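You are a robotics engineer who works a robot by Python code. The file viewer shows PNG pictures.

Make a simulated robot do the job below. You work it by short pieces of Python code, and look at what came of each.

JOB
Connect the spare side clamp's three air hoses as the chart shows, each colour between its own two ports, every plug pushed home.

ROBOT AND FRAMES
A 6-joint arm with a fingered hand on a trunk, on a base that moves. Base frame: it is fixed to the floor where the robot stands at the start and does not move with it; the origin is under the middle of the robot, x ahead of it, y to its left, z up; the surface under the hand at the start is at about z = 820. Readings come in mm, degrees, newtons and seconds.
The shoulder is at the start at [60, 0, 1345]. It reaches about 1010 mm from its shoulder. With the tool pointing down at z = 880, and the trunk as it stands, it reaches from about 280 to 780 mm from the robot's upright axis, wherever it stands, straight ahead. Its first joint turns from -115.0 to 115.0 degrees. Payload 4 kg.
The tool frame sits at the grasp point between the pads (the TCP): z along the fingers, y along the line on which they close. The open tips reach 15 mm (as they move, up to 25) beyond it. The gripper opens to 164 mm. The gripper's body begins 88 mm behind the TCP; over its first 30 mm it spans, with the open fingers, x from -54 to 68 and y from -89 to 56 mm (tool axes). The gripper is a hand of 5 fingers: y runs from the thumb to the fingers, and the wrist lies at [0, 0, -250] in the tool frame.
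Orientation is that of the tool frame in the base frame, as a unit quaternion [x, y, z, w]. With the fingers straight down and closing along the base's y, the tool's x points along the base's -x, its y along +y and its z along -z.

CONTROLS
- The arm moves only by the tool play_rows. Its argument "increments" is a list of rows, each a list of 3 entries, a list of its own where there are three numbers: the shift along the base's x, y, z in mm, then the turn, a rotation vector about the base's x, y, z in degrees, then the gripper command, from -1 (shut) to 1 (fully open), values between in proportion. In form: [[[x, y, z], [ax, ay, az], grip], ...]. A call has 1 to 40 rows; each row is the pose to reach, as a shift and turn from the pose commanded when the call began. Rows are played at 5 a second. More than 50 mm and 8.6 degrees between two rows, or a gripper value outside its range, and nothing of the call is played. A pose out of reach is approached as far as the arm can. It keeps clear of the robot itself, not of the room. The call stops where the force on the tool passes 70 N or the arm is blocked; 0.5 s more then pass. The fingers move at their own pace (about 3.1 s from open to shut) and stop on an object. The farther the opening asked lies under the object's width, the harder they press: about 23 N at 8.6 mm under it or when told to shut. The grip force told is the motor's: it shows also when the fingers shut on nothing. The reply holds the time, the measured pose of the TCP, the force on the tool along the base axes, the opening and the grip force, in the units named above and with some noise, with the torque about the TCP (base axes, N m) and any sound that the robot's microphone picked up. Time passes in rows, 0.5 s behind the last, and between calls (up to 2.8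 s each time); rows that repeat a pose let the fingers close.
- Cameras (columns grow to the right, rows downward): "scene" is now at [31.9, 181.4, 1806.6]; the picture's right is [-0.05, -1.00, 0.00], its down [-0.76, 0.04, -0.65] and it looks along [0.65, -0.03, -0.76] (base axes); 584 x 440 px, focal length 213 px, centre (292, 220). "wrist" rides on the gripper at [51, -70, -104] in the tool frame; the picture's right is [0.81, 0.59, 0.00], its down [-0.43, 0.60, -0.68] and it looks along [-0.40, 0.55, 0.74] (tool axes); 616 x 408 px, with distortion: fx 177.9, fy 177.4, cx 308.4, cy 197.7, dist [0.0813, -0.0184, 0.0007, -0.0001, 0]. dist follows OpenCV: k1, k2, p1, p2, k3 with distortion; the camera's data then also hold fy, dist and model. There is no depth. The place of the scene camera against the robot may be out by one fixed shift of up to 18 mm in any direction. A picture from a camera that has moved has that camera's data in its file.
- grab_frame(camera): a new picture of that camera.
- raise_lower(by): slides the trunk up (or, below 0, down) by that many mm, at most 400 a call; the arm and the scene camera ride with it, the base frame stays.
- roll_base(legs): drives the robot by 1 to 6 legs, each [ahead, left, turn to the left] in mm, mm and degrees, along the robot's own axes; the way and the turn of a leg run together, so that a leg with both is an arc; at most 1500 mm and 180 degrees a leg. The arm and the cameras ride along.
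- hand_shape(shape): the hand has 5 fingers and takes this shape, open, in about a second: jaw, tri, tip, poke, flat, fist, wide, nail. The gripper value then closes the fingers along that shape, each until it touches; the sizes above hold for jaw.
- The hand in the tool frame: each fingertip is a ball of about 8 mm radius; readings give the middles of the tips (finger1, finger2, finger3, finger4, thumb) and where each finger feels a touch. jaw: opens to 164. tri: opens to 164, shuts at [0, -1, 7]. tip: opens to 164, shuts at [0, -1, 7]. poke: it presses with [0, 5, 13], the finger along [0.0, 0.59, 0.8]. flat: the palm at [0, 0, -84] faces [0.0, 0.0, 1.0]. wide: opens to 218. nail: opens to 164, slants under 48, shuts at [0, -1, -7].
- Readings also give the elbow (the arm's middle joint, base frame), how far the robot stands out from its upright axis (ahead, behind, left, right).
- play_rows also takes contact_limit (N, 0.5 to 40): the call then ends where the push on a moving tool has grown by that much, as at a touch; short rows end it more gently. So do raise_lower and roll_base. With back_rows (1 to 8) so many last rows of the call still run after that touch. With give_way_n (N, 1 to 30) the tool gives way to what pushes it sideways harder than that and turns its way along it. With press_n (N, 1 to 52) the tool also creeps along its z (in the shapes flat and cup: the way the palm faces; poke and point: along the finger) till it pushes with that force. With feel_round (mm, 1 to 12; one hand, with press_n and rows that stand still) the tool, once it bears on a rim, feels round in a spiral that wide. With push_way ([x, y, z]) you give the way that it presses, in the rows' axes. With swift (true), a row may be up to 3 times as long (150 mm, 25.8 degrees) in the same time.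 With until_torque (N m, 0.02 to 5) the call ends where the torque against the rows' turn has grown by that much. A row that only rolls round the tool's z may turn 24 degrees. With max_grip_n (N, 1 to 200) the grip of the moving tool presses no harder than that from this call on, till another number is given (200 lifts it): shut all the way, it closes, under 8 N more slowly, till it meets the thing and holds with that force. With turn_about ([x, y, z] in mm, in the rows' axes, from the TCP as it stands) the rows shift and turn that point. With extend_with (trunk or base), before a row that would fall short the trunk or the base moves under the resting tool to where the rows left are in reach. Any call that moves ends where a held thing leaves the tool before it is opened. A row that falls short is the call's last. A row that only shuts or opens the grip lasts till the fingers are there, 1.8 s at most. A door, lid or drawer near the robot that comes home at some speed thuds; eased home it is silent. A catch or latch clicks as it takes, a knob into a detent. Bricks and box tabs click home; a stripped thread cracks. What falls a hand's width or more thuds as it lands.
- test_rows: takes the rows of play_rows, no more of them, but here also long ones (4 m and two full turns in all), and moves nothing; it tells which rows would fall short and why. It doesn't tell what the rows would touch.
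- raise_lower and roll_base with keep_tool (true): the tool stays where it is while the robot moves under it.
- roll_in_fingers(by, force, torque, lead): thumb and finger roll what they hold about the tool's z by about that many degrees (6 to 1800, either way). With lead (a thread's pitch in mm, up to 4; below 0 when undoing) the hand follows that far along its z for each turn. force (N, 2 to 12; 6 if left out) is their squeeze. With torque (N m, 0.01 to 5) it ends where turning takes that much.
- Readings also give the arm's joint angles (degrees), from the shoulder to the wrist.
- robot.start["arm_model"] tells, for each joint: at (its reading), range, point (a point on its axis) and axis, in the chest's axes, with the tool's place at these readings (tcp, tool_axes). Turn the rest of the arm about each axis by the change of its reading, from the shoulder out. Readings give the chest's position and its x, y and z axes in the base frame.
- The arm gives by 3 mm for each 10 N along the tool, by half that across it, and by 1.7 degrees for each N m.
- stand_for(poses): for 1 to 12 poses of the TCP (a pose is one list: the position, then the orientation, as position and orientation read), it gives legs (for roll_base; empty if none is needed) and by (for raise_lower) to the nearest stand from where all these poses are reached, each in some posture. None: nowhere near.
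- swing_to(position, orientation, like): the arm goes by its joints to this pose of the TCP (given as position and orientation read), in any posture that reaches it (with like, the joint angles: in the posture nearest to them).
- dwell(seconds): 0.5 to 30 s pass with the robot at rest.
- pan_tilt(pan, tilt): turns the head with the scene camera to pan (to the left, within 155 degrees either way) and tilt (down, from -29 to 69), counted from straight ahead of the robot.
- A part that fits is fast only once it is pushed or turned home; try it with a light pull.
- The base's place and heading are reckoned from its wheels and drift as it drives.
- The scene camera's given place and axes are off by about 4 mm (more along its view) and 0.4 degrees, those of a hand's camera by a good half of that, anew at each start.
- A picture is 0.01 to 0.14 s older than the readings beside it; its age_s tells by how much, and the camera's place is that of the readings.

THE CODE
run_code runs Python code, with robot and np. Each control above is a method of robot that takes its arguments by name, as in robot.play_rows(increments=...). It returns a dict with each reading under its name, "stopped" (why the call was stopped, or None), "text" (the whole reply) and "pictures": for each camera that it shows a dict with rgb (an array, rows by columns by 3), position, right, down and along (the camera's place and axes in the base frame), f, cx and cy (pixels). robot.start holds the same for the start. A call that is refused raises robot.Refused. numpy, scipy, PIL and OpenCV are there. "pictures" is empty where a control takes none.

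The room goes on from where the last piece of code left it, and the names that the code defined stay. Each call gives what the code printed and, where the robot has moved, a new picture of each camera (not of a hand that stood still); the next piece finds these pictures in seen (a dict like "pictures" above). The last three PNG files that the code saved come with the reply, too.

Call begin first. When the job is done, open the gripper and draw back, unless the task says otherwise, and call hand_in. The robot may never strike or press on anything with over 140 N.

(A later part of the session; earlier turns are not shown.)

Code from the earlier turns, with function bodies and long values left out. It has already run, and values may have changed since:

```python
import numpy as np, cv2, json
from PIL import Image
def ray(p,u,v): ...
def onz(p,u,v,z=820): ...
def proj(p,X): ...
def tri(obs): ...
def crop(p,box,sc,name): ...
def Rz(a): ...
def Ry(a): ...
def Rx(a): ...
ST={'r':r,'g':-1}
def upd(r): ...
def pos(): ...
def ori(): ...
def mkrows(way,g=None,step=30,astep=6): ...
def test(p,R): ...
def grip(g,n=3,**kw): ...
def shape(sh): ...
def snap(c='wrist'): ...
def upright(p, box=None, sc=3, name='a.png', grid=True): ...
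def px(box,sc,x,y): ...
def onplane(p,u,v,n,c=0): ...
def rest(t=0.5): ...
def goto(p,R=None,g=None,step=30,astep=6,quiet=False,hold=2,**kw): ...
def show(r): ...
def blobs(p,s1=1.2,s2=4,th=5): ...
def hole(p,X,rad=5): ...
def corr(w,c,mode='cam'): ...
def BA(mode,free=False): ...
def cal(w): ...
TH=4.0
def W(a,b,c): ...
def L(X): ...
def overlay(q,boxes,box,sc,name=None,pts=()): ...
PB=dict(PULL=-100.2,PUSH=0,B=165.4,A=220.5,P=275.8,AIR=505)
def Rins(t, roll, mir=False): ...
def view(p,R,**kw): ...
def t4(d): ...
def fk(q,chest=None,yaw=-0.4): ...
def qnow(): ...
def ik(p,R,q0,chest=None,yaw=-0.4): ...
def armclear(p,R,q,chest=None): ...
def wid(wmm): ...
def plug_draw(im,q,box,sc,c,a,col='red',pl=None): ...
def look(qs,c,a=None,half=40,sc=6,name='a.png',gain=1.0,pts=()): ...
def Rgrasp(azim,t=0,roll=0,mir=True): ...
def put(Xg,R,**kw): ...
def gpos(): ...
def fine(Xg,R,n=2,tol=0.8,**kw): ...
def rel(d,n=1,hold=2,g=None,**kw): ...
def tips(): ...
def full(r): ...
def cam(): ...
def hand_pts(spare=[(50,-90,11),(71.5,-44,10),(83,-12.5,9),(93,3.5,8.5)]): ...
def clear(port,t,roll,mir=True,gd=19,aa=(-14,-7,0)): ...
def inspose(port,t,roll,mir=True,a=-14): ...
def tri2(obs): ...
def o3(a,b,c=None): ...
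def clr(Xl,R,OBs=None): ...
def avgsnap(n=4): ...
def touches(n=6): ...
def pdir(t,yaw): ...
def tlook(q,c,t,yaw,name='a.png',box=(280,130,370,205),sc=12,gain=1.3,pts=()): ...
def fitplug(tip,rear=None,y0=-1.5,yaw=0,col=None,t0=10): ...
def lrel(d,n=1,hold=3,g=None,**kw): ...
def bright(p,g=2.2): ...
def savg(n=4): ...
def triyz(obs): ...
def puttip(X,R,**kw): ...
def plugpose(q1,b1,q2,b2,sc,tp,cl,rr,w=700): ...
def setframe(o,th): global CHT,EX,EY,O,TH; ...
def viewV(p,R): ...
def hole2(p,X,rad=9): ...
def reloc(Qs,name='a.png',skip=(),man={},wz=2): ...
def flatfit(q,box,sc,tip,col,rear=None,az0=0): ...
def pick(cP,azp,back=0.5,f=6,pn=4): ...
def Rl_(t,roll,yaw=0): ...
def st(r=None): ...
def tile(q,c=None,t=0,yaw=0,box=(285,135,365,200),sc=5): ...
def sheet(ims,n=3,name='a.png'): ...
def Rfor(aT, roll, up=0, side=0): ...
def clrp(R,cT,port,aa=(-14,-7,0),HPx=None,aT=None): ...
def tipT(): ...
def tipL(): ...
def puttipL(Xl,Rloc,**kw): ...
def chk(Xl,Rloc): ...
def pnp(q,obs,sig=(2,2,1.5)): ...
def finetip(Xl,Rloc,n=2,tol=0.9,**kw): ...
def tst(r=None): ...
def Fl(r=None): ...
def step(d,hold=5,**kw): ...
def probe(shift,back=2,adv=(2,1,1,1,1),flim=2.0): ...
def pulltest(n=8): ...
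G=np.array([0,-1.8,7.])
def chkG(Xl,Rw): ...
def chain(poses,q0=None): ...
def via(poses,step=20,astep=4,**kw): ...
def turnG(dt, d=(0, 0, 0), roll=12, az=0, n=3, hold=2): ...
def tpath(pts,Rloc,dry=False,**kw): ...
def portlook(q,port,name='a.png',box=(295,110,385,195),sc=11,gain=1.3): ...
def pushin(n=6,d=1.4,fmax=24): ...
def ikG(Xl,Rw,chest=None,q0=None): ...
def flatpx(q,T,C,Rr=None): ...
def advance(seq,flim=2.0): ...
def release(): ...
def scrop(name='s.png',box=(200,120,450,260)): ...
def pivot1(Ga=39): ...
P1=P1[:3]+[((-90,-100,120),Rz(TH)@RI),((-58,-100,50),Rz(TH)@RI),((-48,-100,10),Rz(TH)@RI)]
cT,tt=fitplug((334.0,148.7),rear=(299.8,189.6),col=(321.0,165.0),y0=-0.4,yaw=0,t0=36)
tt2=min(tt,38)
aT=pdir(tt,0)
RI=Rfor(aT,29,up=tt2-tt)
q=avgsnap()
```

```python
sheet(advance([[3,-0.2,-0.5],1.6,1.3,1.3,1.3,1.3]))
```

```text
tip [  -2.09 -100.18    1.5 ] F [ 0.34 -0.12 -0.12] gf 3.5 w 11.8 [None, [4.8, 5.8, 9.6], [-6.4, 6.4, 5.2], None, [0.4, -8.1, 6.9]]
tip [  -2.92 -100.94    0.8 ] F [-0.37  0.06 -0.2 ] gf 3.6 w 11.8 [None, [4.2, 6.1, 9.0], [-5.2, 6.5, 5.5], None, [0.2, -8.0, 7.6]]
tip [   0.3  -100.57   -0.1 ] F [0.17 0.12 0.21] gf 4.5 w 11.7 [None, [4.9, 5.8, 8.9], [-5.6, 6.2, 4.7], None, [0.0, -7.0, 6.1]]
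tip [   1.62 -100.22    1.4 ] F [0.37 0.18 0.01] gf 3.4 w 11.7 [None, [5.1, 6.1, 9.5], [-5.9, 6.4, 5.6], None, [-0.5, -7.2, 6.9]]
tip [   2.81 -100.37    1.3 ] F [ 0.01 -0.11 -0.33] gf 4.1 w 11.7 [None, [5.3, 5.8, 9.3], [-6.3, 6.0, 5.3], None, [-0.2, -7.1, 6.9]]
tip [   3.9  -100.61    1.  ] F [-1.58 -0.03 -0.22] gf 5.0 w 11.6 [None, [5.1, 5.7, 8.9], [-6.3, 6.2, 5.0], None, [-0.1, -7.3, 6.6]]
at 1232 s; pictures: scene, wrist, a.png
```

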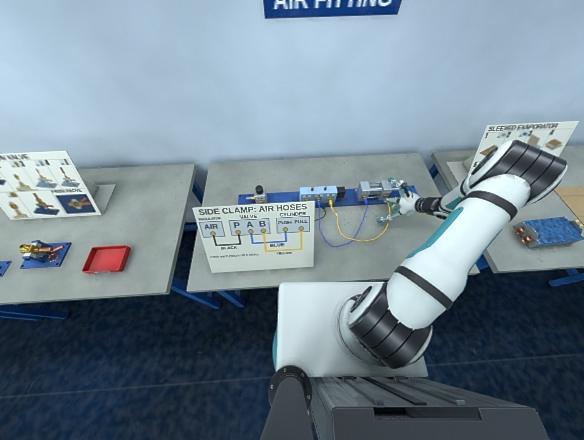

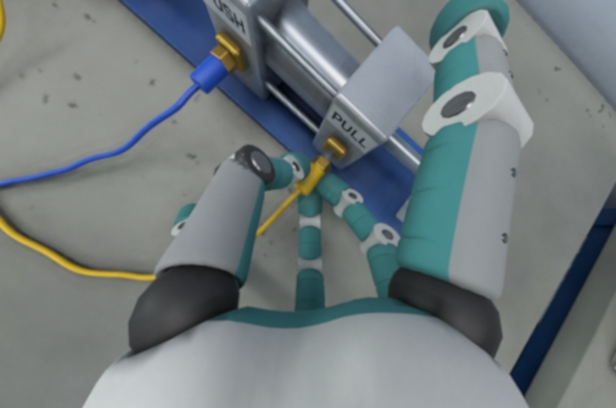

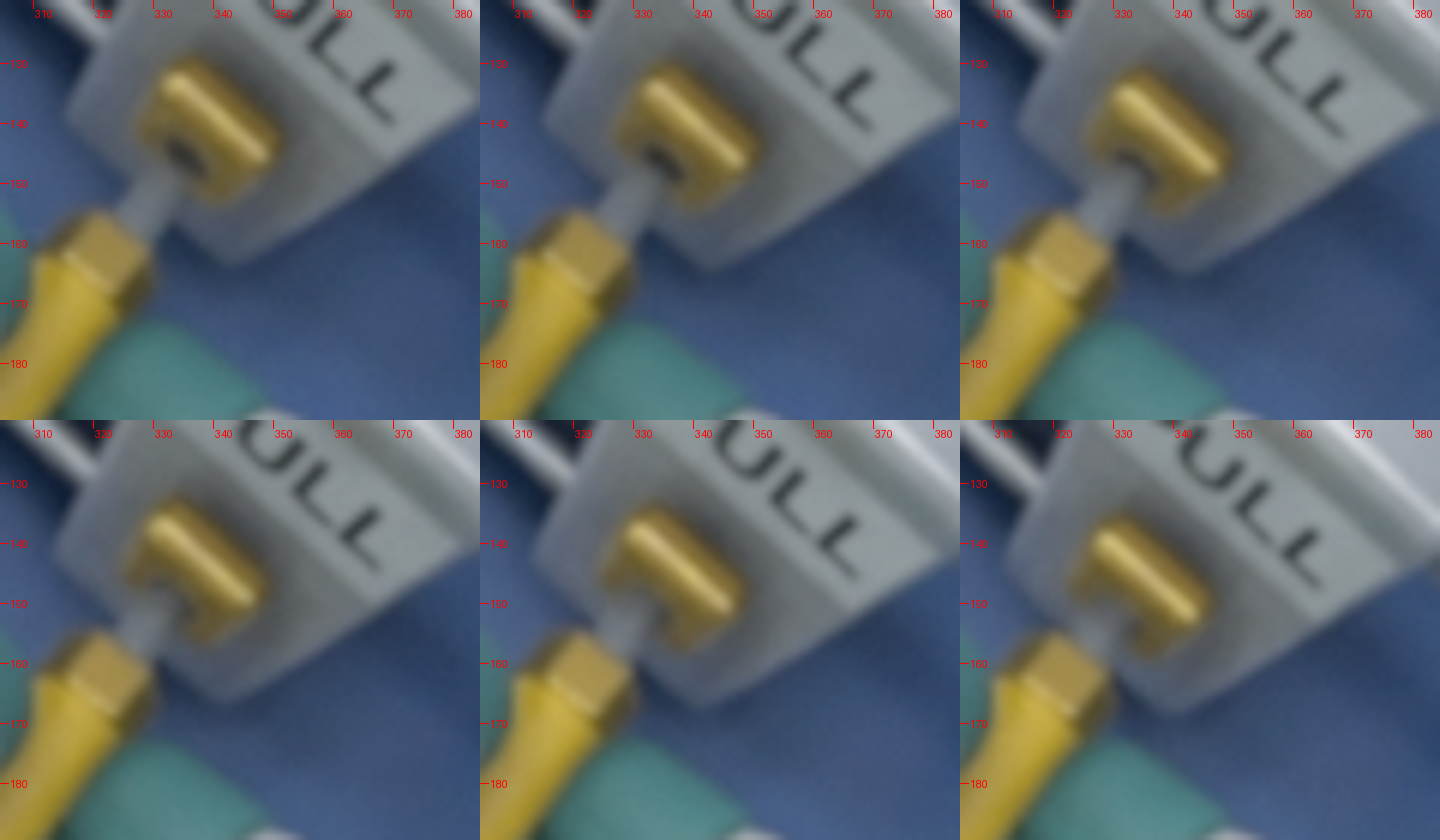

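```python
ims=[]
step([1.3,0,0],hold=1); step([1.3,0,0],hold=1)
for f,n in ((12,2),(18,2)):
    grip(-1,n=3,max_grip_n=f); ims+=pushin(n)
sheet(ims,n=4)
```

```text
tip [   4.21 -100.53    1.  ] F [-3.34 -0.5   0.42] gf 5.9 w 11.0 [None, [5.1, 6.2, 9.8], [-5.2, 6.0, 4.7], None, [0.5, -7.2, 7.1]]
tip [   5.47 -101.26    1.83] F [-4.09 -0.29  0.28] gf 5.6 w 11.0 [None, [4.7, 5.9, 10.4], [-6.7, 6.6, 4.7], None, [0.3, -6.7, 6.7]]
tip [   8.01 -101.09    1.03] F [-3.93 -0.61  0.33] gf 11.9 w 12.1 [None, [6.3, 6.3, 11.3], [-5.5, 6.3, 5.2], None, [-0.4, -7.3, 6.0]] [89.7, -29.3, 4.9] [] 
tip [   8.3  -100.88    0.97] F [-4.78 -1.1   0.33] gf 12.0 w 12.1 [None, [6.2, 6.7, 10.4], [-6.9, 5.8, 4.9], None, [-0.5, -6.8, 6.2]] [89.7, -29.3, 4.9] [] 
tip [   8.24 -102.38    0.67] F [-7.36 -0.61  0.46] gf 18.0 w 11.0 [None, [6.1, 6.6, 10.1], [-6.2, 5.9, 5.3], None, [-0.1, -8.5, 6.2]] [89.7, -29.3, 4.9] [] 
tip [   8.45 -102.19    0.77] F [-7.77 -1.28  0.03] gf 17.9 w 11.0 [None, [7.1, 6.1, 11.2], [-5.5, 5.7, 4.7], None, [-0.1, -6.9, 6.0]] [89.7, -29.3, 4.9] []
at 1240 s; pictures: scene, wrist, a.png
```

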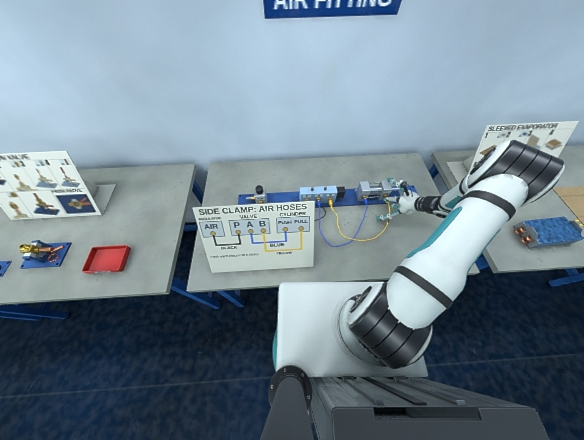

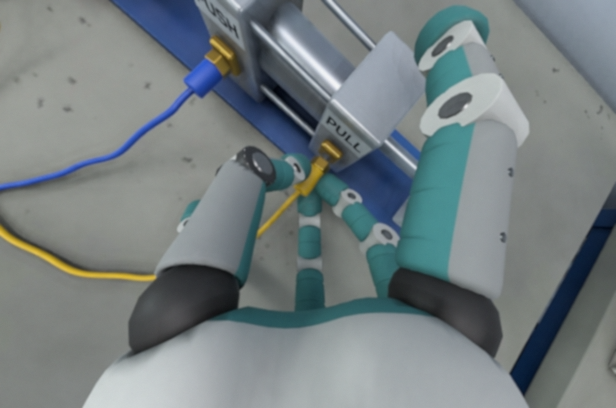

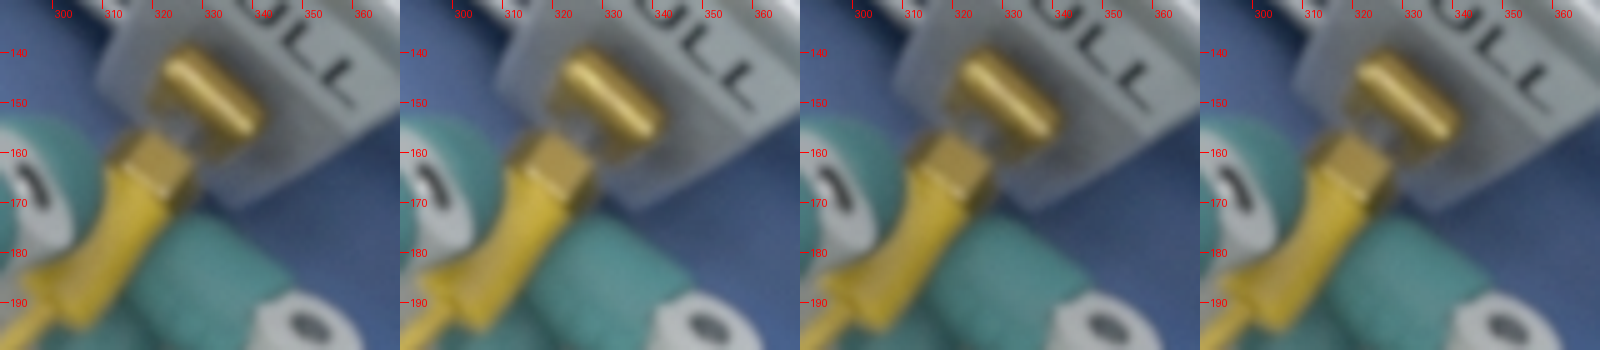

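```python
grip(-1,n=2,max_grip_n=200); sheet(pushin(14,fmax=26),n=4)
```

```text
tip [   8.97 -101.36    2.81] F [-9.85 -1.32  0.2 ] gf 22.6 w 11.1 [None, [6.6, 5.9, 12.3], [-6.0, 6.0, 4.8], None, [-0.1, -7.4, 6.0]] [89.7, -29.3, 4.9] [] 
tip [   9.37 -101.41    2.78] F [-12.27  -1.68   0.06] gf 23.1 w 11.1 [None, [7.7, 6.0, 12.5], [-5.7, 5.2, 5.0], None, [0.5, -6.9, 5.3]] [89.7, -29.3, 4.9] [] 
tip [   9.   -102.84    1.15] F [-14.87  -1.66   0.01] gf 22.6 w 11.1 [None, [5.7, 5.7, 11.3], [-6.6, 5.7, 4.8], None, [0.3, -8.3, 5.2]] [89.7, -29.3, 4.9] [] 
tip [  11.09 -100.56    1.36] F [-17.01  -0.96   0.02] gf 22.8 w 11.3 [None, [6.5, 6.0, 11.6], [-6.8, 6.1, 4.0], None, [0.2, -8.0, 6.0]] [89.7, -29.3, 4.9] [] 
tip [  12.95 -101.44    1.46] F [-15.91   0.21   1.5 ] gf 23.4 w 12.5 [None, [5.3, 7.0, 11.2], [-6.5, 7.5, 5.1], None, [-0.6, -7.0, 5.9]] [89.7, -29.3, 4.9] [] 
tip [  15.94 -101.92    1.62] F [-15.06   0.94   1.49] gf 23.2 w 11.8 [None, [3.0, 7.0, 10.2], [-8.1, 6.9, 4.9], None, [-1.3, -6.4, 6.2]] [89.7, -29.3, 4.9] ['heard: snap']
at 1247 s; pictures: scene, wrist, a.png
```

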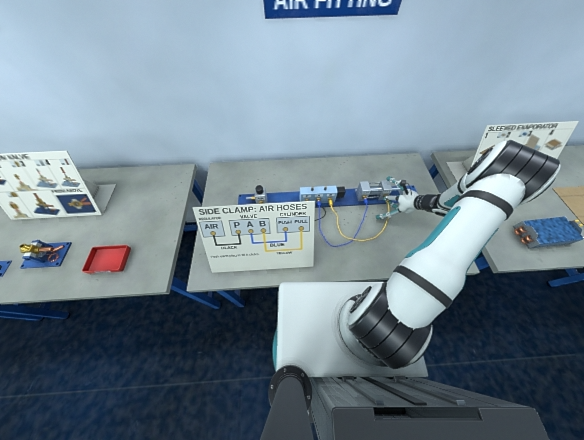

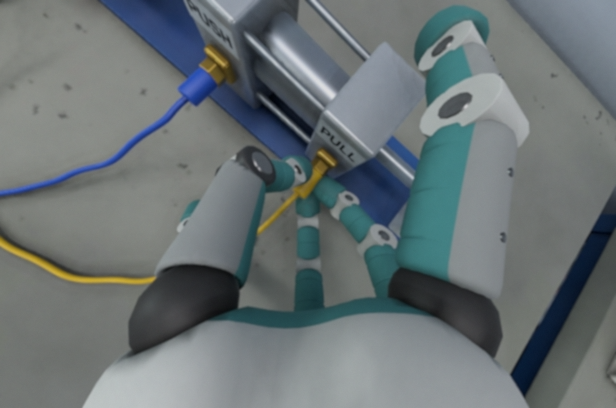

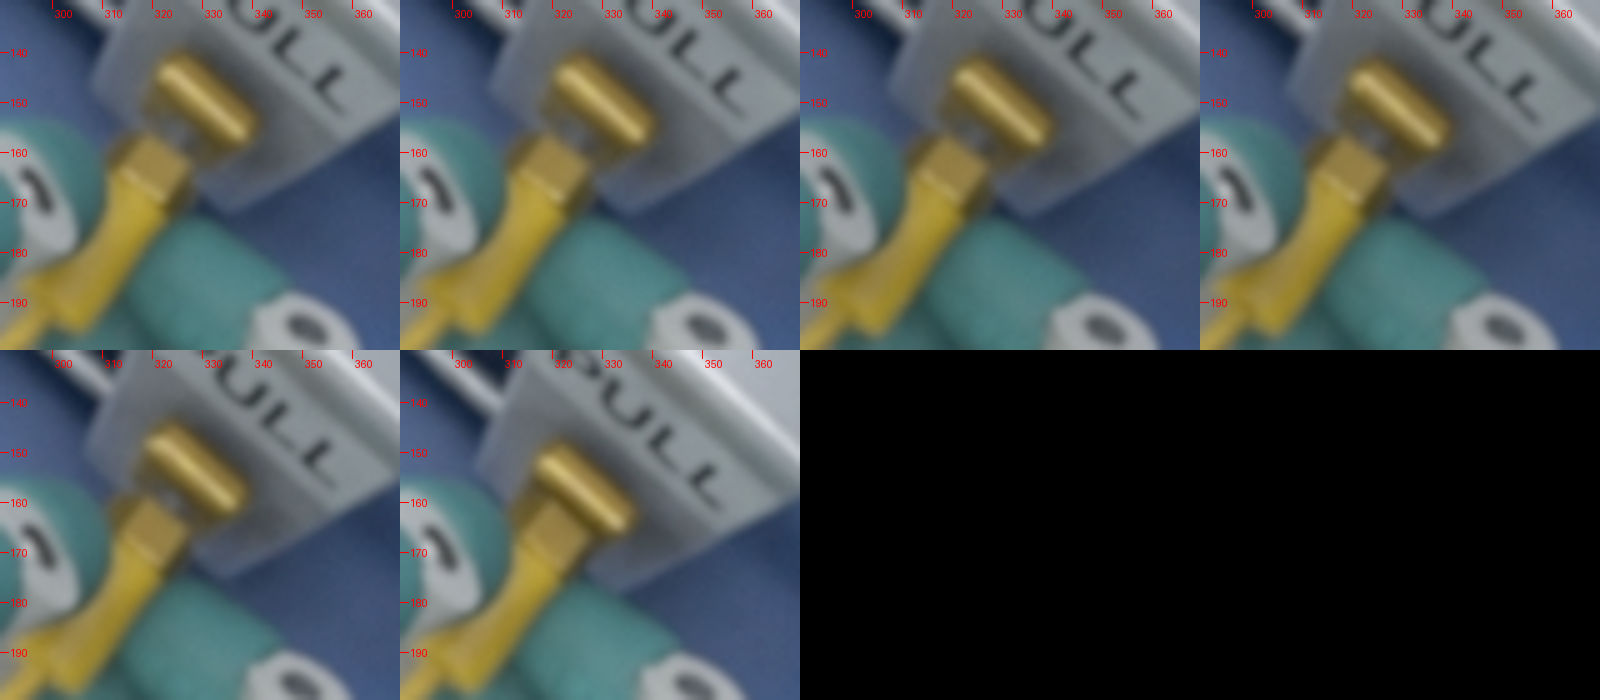

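```python
ims=pushin(1,d=1.3)
step([-7,0,-0.5],hold=1)
im=pulltest(10); sheet(ims+[tile(snap(),box=(290,130,370,200),sc=5)],n=2)
```

```text
tip [  16.9  -100.48    0.44] F [-13.71   0.38   2.43] gf 23.3 w 11.8 [None, [2.3, 7.6, 9.7], [-7.9, 6.9, 6.0], None, [-0.6, -5.7, 6.2]] [89.7, -29.3, 4.9] [] 
tip [ 15.67 -99.3   -0.34] F [-0.51 -0.52  2.31] gf 22.5 w 11.5 [None, [4.4, 6.9, 10.5], [-7.0, 7.0, 6.2], None, [-1.1, -5.7, 5.3]]
tip [  15.32 -100.68    1.86] F [ 4.69 -0.34  0.47] gf 23.2 w 11.6 [None, [3.6, 7.0, 9.8], [-7.5, 6.9, 5.9], None, [-0.4, -7.5, 6.2]]
tip [  15.52 -100.62    1.95] F [ 2.22 -0.16  1.29] gf 22.7 w 11.5 [None, [4.4, 7.5, 10.6], [-7.4, 6.8, 6.0], None, [0.0, -7.0, 6.0]]
at 1252 s; pictures: scene, wrist, a.png
```

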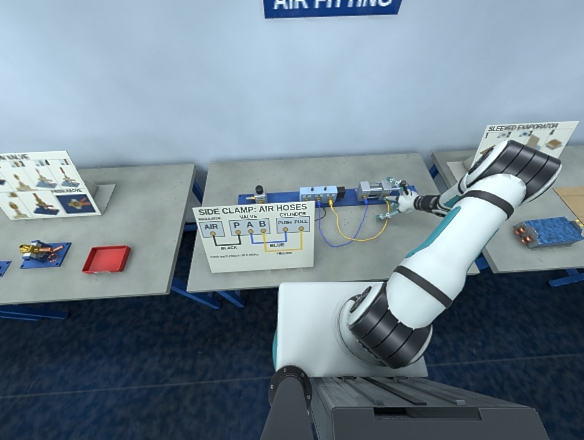

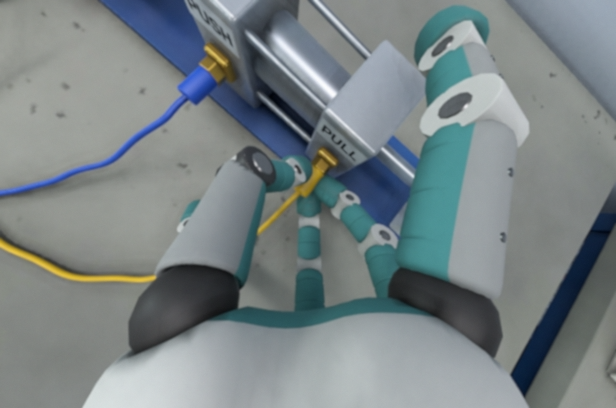

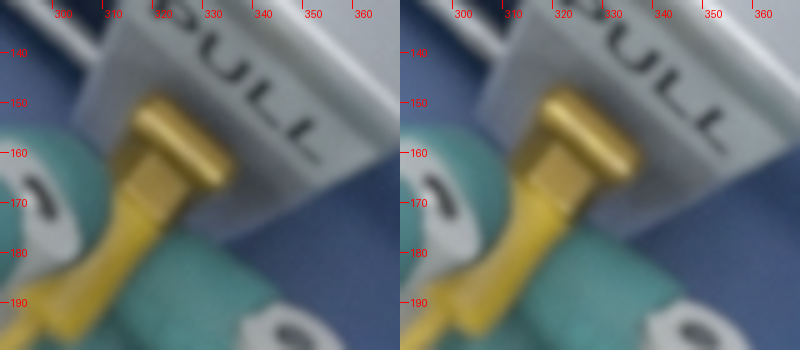

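```python
if release():
    P1=[((-45,-110,110),Rz(TH)@RI),((-20,-90,130),Rl_(20,15,0))]
    chain(P1); via(P1,step=20)
    rest(1); qa=avgsnap()
    P1=[((0,100,150),Rl_(15,12,0)),((10,170,130),Rl_(15,12,0))]
    chain(P1); via(P1,step=25)
    rest(1); qb=avgsnap()
    Image.fromarray(np.vstack([qa['rgb'][:330],qb['rgb'][:330]])).resize((1232,1320),Image.BICUBIC).save('w.png')
```

```text
G [-17.31 -99.18   2.54] F [ 0.51 -0.15  0.42] w 18.6 gf 0.0 f1 [112.0, -35.5, -9.6] touch None  
G [ -23.3  -101.14    6.34] F [ 0.13 -0.24  0.04] w 22.2 gf 0.1 f1 [111.5, -37.7, -9.9] touch None  
G [ -39.56 -110.1    26.24] F [0.13 0.52 0.34] w 22.2 gf 0.1 f1 [111.5, -37.7, -9.9] touch None  
[ -45 -110  110] 337 0.0 [ 46.  44. 102.  67.  51.  -2.] [99. 76. 78. 99. 87. 99.]
[-20 -90 130] 331 0.0 [35. 39. 96. 36. 43. 28.] [99. 85. 85. 99. 91. 99.]
G [ -45.02 -110.11  110.05] F [-0.71 -0.27  0.6 ] w 22.2 gf 0.1 f1 [111.5, -37.7, -9.9] touch None  
G [-20.22 -87.56 128.8 ] F [ 1.48 -0.56  0.4 ] w 22.2 gf 0.1 f1 [111.5, -37.2, -11.2] touch None  
[  0 100 150] 160 0.0 [ 14.  29. 109.  28.  35.  52.] [99. 99. 99. 99. 99. 99.]
[ 10 170 130] 119 0.0 [  6.  30. 110.  29.  30.  58.] [99. 65. 64. 99. 64. 99.]
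G [ -1.72  98.78 150.36] F [0.12 0.5  0.1 ] w 22.2 gf 0.0 f1 [111.5, -37.2, -11.2] touch None  
G [ 13.51 169.36 130.98] F [-0.89  0.24  0.3 ] w 22.2 gf 0.0 f1 [111.5, -37.2, -11.2] touch None
at 1266 s; pictures: scene, wrist, w.png
```

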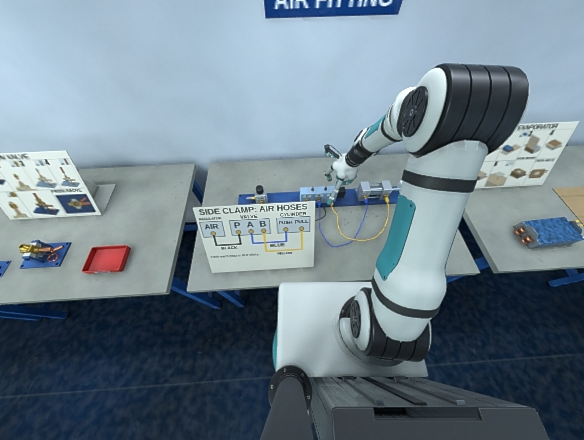

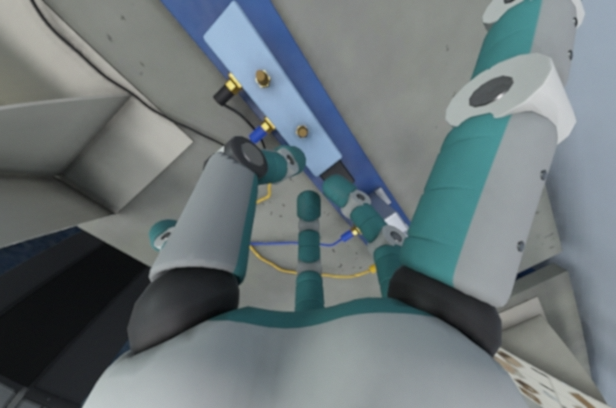

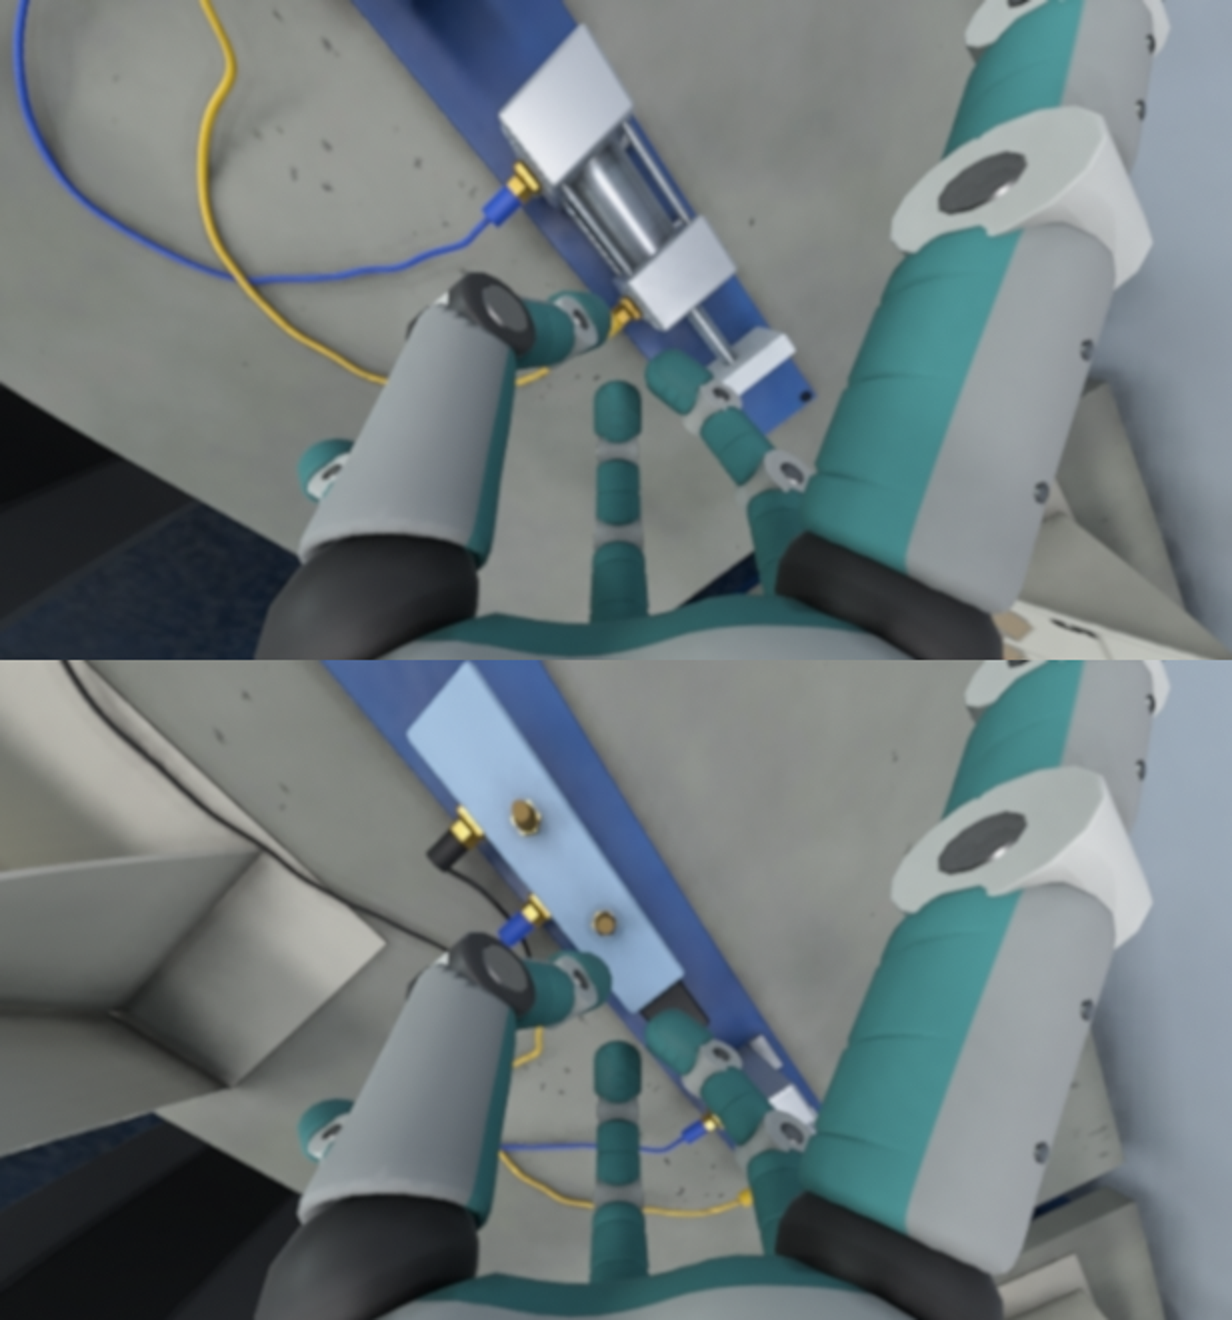

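```python
grip(1,n=3)
P1=[((10,130,140),Rl_(12,14,0))]
P2=[((40,280,190),Rl_(3,14,0)),((45,420,185),Rl_(0,16,0))]
chain(P1+P2)
via(P1,step=25); rest(1.5); qa=avgsnap()
ok=all(chkG(*p)[0]>50 for p in P2); print(ok)
if ok:
    via(P2,step=25); rest(1); qb=avgsnap()
    Image.fromarray(np.vstack([qa['rgb'][:300],qb['rgb'][:300]])).resize((1232,1200),Image.BICUBIC).save('w.png')
    ims=[]
    for q_,p in ((qa,'B'),(qa,'A'),(qb,'AIR')):
        u,v=proj(q_,W(-10,PB[p],0))[0]; ims.append(np.array(Image.fromarray(q_['rgb']).crop((int(u)-30,int(v)-30,int(u)+30,int(v)+30)).resize((420,420),Image.BICUBIC)))
    sheet(ims)
```

```text
[ 10 130 140] 144 0.0 [ 11.  32. 105.  27.  38.  56.] [99. 93. 89. 99. 84. 99.]
[ 40 280 190] 95 0.0 [-5. 34. 93. 18. 52. 82.] [99. 99. 99. 99. 99. 99.]
[ 45 420 185] 99 0.0 [-18.  40.  84.  19.  54.  93.] [99. 99. 99. 99. 99. 99.]
G [  8.84 128.68 139.48] F [ 0.16 -0.91 -0.4 ] w 163.8 gf 0.0 f1 [111.5, -37.2, -11.2] touch None  
True
G [ 40.85 281.76 190.26] F [ 0.59 -0.22 -0.1 ] w 163.8 gf 0.1 f1 [111.5, -37.2, -11.2] touch None  
G [ 44.83 420.41 186.07] F [-0.62 -0.48  0.6 ] w 163.8 gf 0.1 f1 [111.5, -37.2, -11.2] touch None
at 1276 s; pictures: scene, wrist, w.png, a.png
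```

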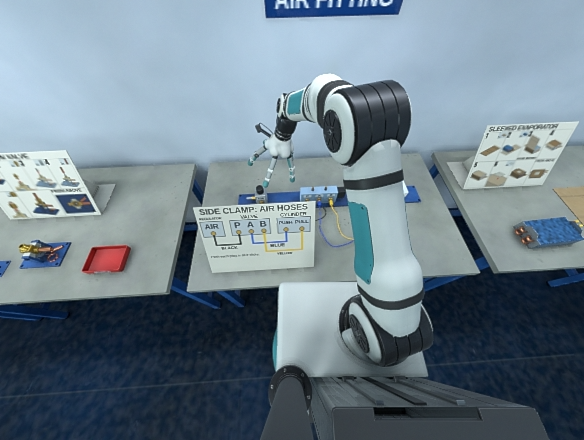

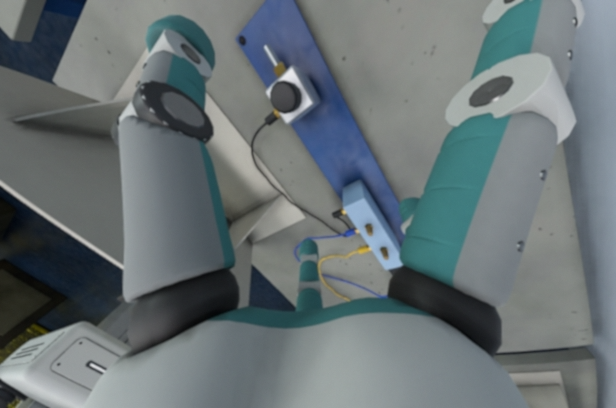

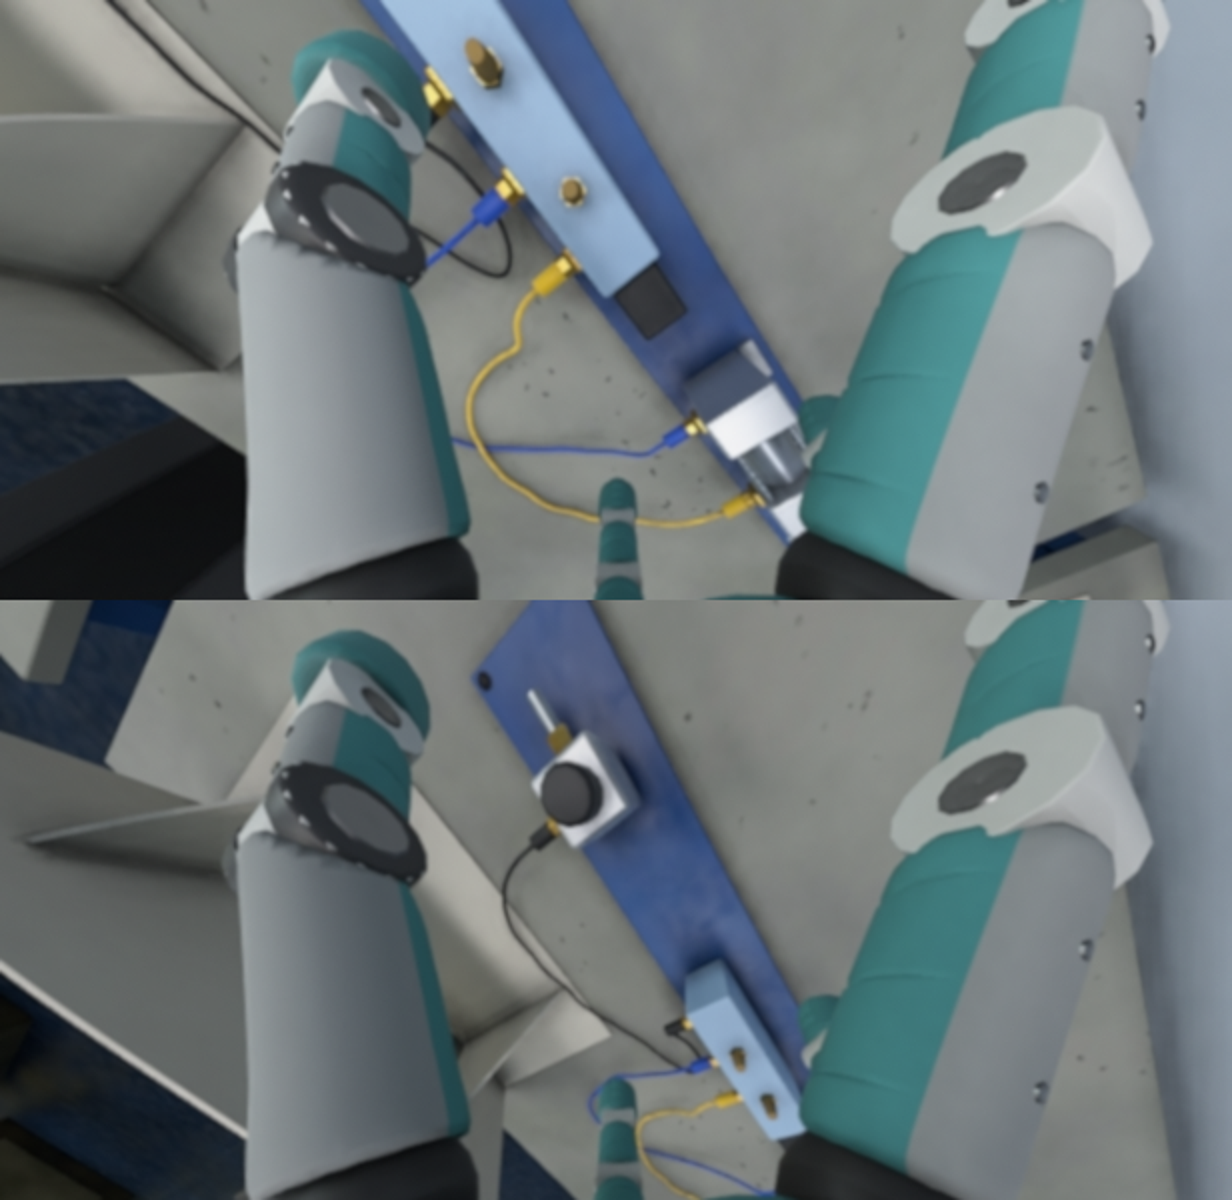

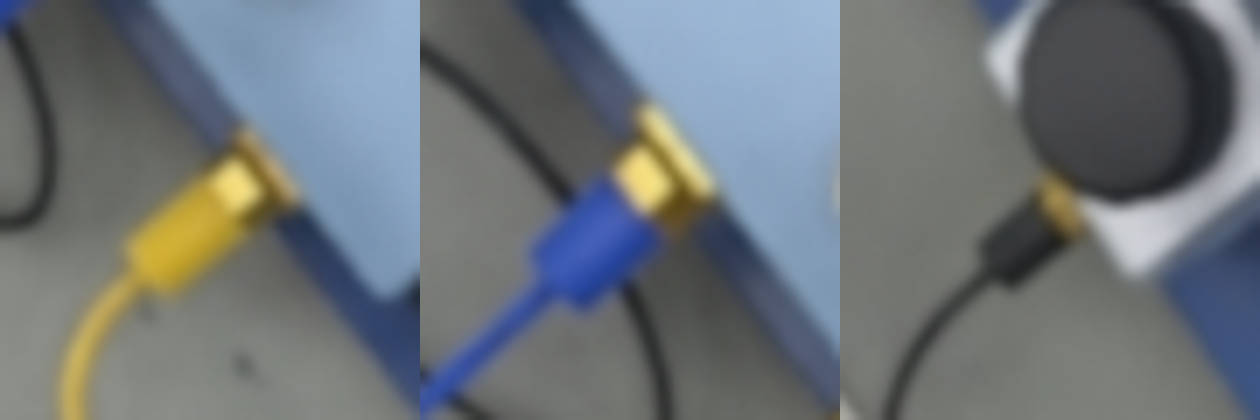

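```python
for Xl,Rw in [((0,450,230),Rl_(5,16,0)),((-15,450,250),Rl_(5,16,0)),((0,450,230),Rl_(5,16,30))]: print(chkG(Xl,Rw), L(W(*Xl)+Rw@(np.array([51,-70,-104])-G)))
Xl,Rw=(10,470,200),Rl_(3,14,45); print(chkG(Xl,Rw), L(W(*Xl)+Rw@(np.array([51,-70,-104])-G)))
Xl,Rw=(20,460,170),Rgrasp(80,0); print(chkG(Xl,Rw), L(W(*Xl)+Rw@(np.array([51,-70,-104])-G)))
```

```text
(54, np.float64(0.0), array([-22.,  28.,  96.,  18.,  48.,  98.]), array([99., 99., 99., 99., 99., 99.])) [ 41.13 483.85 359.37]
(49, np.float64(0.0), array([-23.,  24.,  98.,  18.,  49.,  99.]), array([99., 99., 99., 99., 99., 99.])) [ 26.13 483.85 379.37]
(52, np.float64(0.0), array([-21.,  33.,  87.,  19.,  59.,  68.]), array([99., 99., 99., 99., 99., 99.])) [ 18.69 499.88 359.37]
(70, np.float64(0.0), array([-23.,  41.,  78.,  15.,  65.,  58.]), array([99., 99., 99., 99., 99., 99.])) [ 14.53 529.28 326.64]
(111, np.float64(0.0), array([-28.,  42.,  80.,   0.,  58.,  37.]), array([99., 91., 94., 99., 92., 99.])) [-35.8  524.33 281.  ]
at 1276 s; pictures: none, as the robot has not moved
```

```python
P2=[((40,440,185),Rl_(0,8,40)),((20,460,150),Rgrasp(80,0))]
chain(P2); via(P2,step=20,astep=5); rest(1); qc=avgsnap()
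ims=[]
for p in ('AIR','P'):
    u,v=proj(qc,W(-10,PB[p],0))[0]; ims.append(np.array(Image.fromarray((255*(qc['rgb']/255.)**(1/1.3)).astype(np.uint8)).crop((int(u)-30,int(v)-30,int(u)+30,int(v)+30)).resize((540,540),Image.BICUBIC)))
sheet(ims,n=2)
```

```text
[ 40 440 185] 99 0.0 [-22.  45.  74.   8.  65.  65.] [99. 99. 99. 99. 99. 99.]
[ 20 460 150] 101 0.0 [-28.  44.  80.   0.  56.  37.] [85. 71. 75. 99. 73. 99.]
G [ 39.7  440.19 184.52] F [-0.2  -0.09 -0.9 ] w 163.8 gf 0.0 f1 [111.5, -37.2, -11.2] touch None  
G [ 20.34 459.17 149.  ] F [0.02 0.5  0.2 ] w 163.8 gf 0.1 f1 [111.5, -37.2, -11.2] touch None
at 1282 s; pictures: scene, wrist, a.png
```

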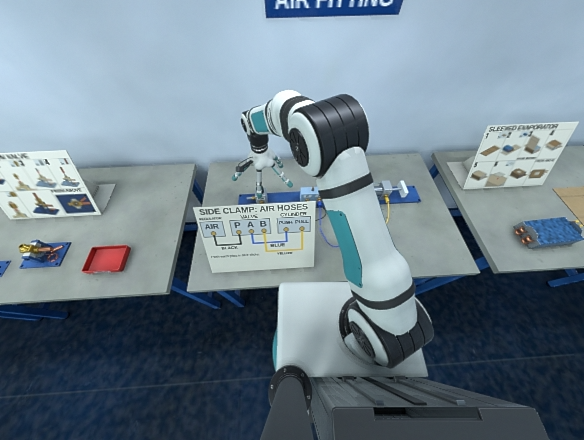

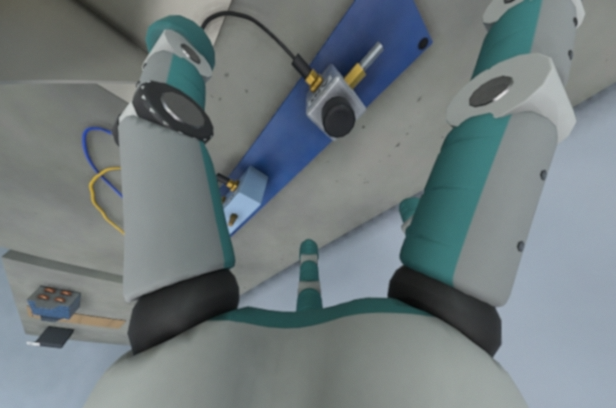

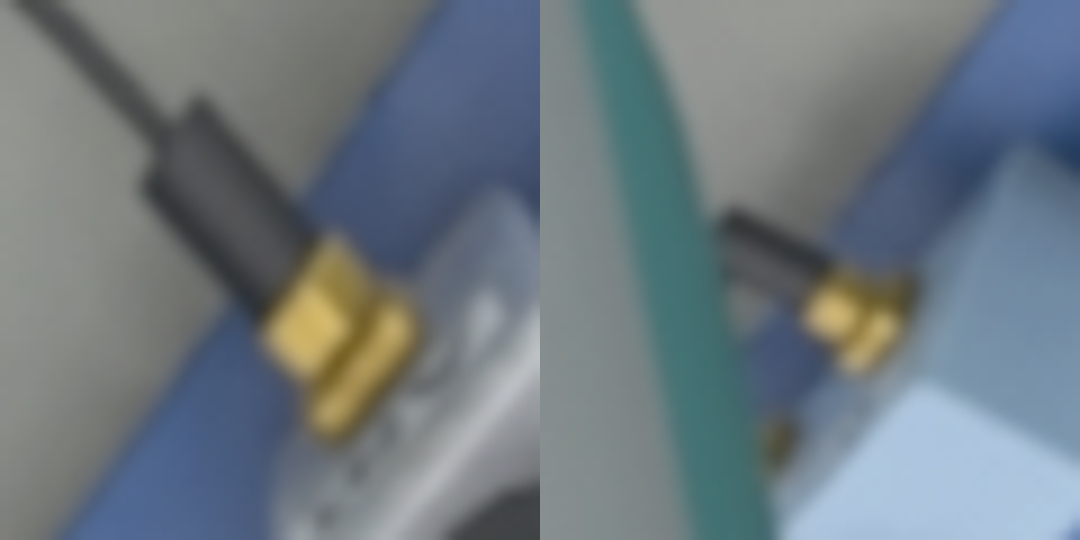

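```python
P2=[((40,420,260),Rl_(0,5,50)),((20,200,300),Rl_(8,0,10)),((-120,-100,300),Rl_(8,0,0))]
chain(P2); via(P2,step=30,astep=5); r=rest(2); full(r)
s=scrop(box=(180,130,490,300))
Image.fromarray(robot.start['pictures']['scene']['rgb']).resize((1168,880),Image.BICUBIC).save('start.png')
```

```text
[ 40 420 260] 113 0.0 [-22.  39.  72.   5.  72.  57.] [99. 99. 99. 99. 99. 99.]
[ 20 200 300] 113 0.0 [-3. 19. 96.  2. 57. 78.] [99. 99. 99. 99. 99. 99.]
[-120 -100  300] 339 0.0 [ 34.  13. 104.   6.  56.  50.] [99. 99. 99. 99. 99. 99.]
G [ 40.19 420.59 259.88] F [-0.68  0.53  0.1 ] w 163.8 gf 0.1 f1 [111.5, -37.2, -11.2] touch None  
G [ 18.78 200.79 300.48] F [ 0.41  0.28 -0.6 ] w 163.8 gf 0.0 f1 [111.5, -37.2, -11.2] touch None  
G [-119.27 -100.45  301.56] F [ 0.19 -0.31  0.7 ] w 163.8 gf 0.2 f1 [111.5, -37.2, -11.2] touch None  
time: 1291.4 | position: [573.1, -14.7, 1179.0] | mean force: [0.2, -0.11, -0.13] | torque: [0.0, 0.0, 0.02] | gripper_width: 163.8 | finger_force: 0.1 | fingertips: [[111.5, -37.2, -11.2], [53.6, 73.5, 6.7], [-53.2, 73.5, 7.2], [-112.1, -35.9, -10.2], [-0.1, -90.2, 6.8]] | joint angles: [33.6, 13.0, 0.0, 104.5, 5.7, 56.1, 49.9]
at 1291 s; pictures: scene, wrist, s.png, start.png
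```

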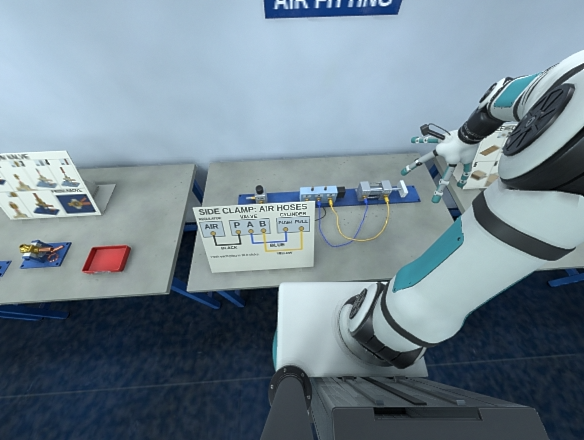

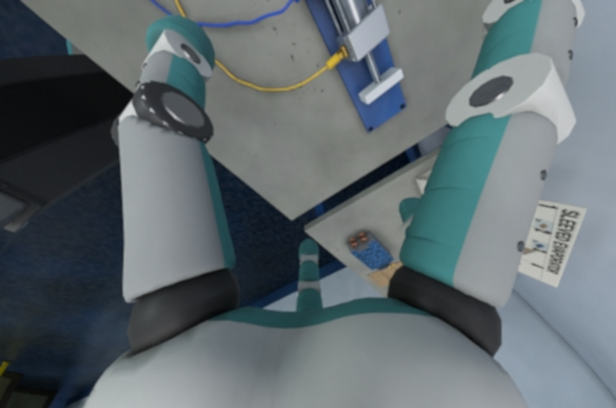

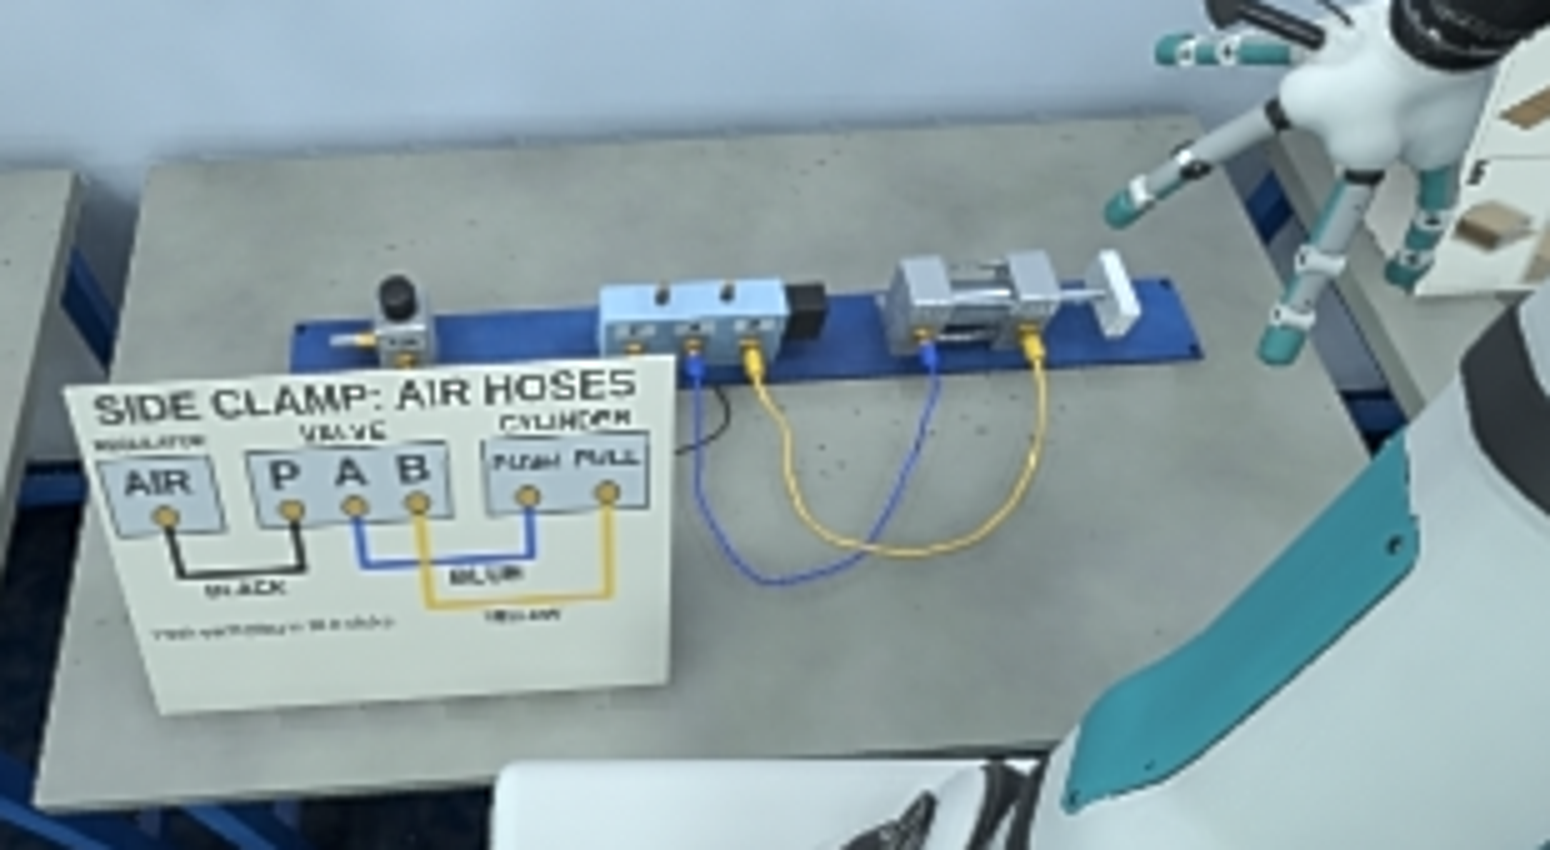

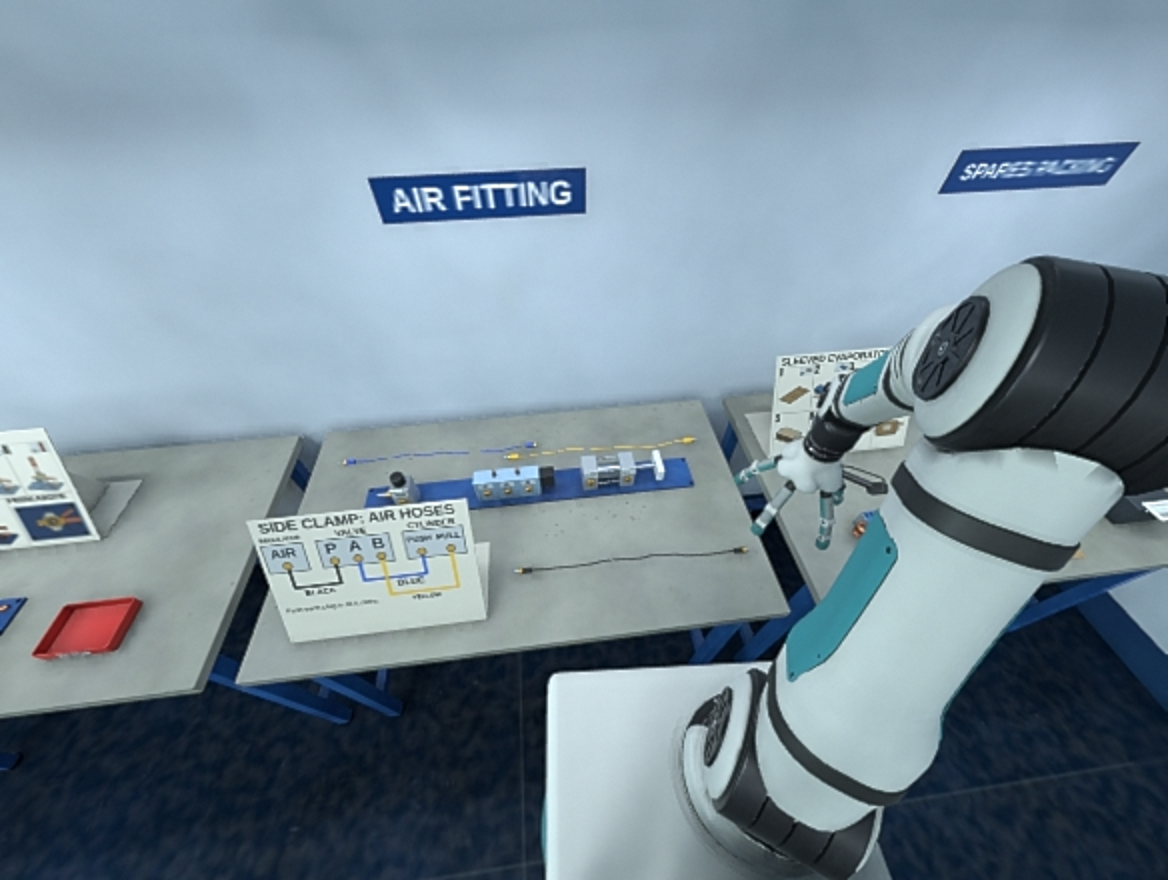

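Request:
hand_in()

```text
Handed in.
```

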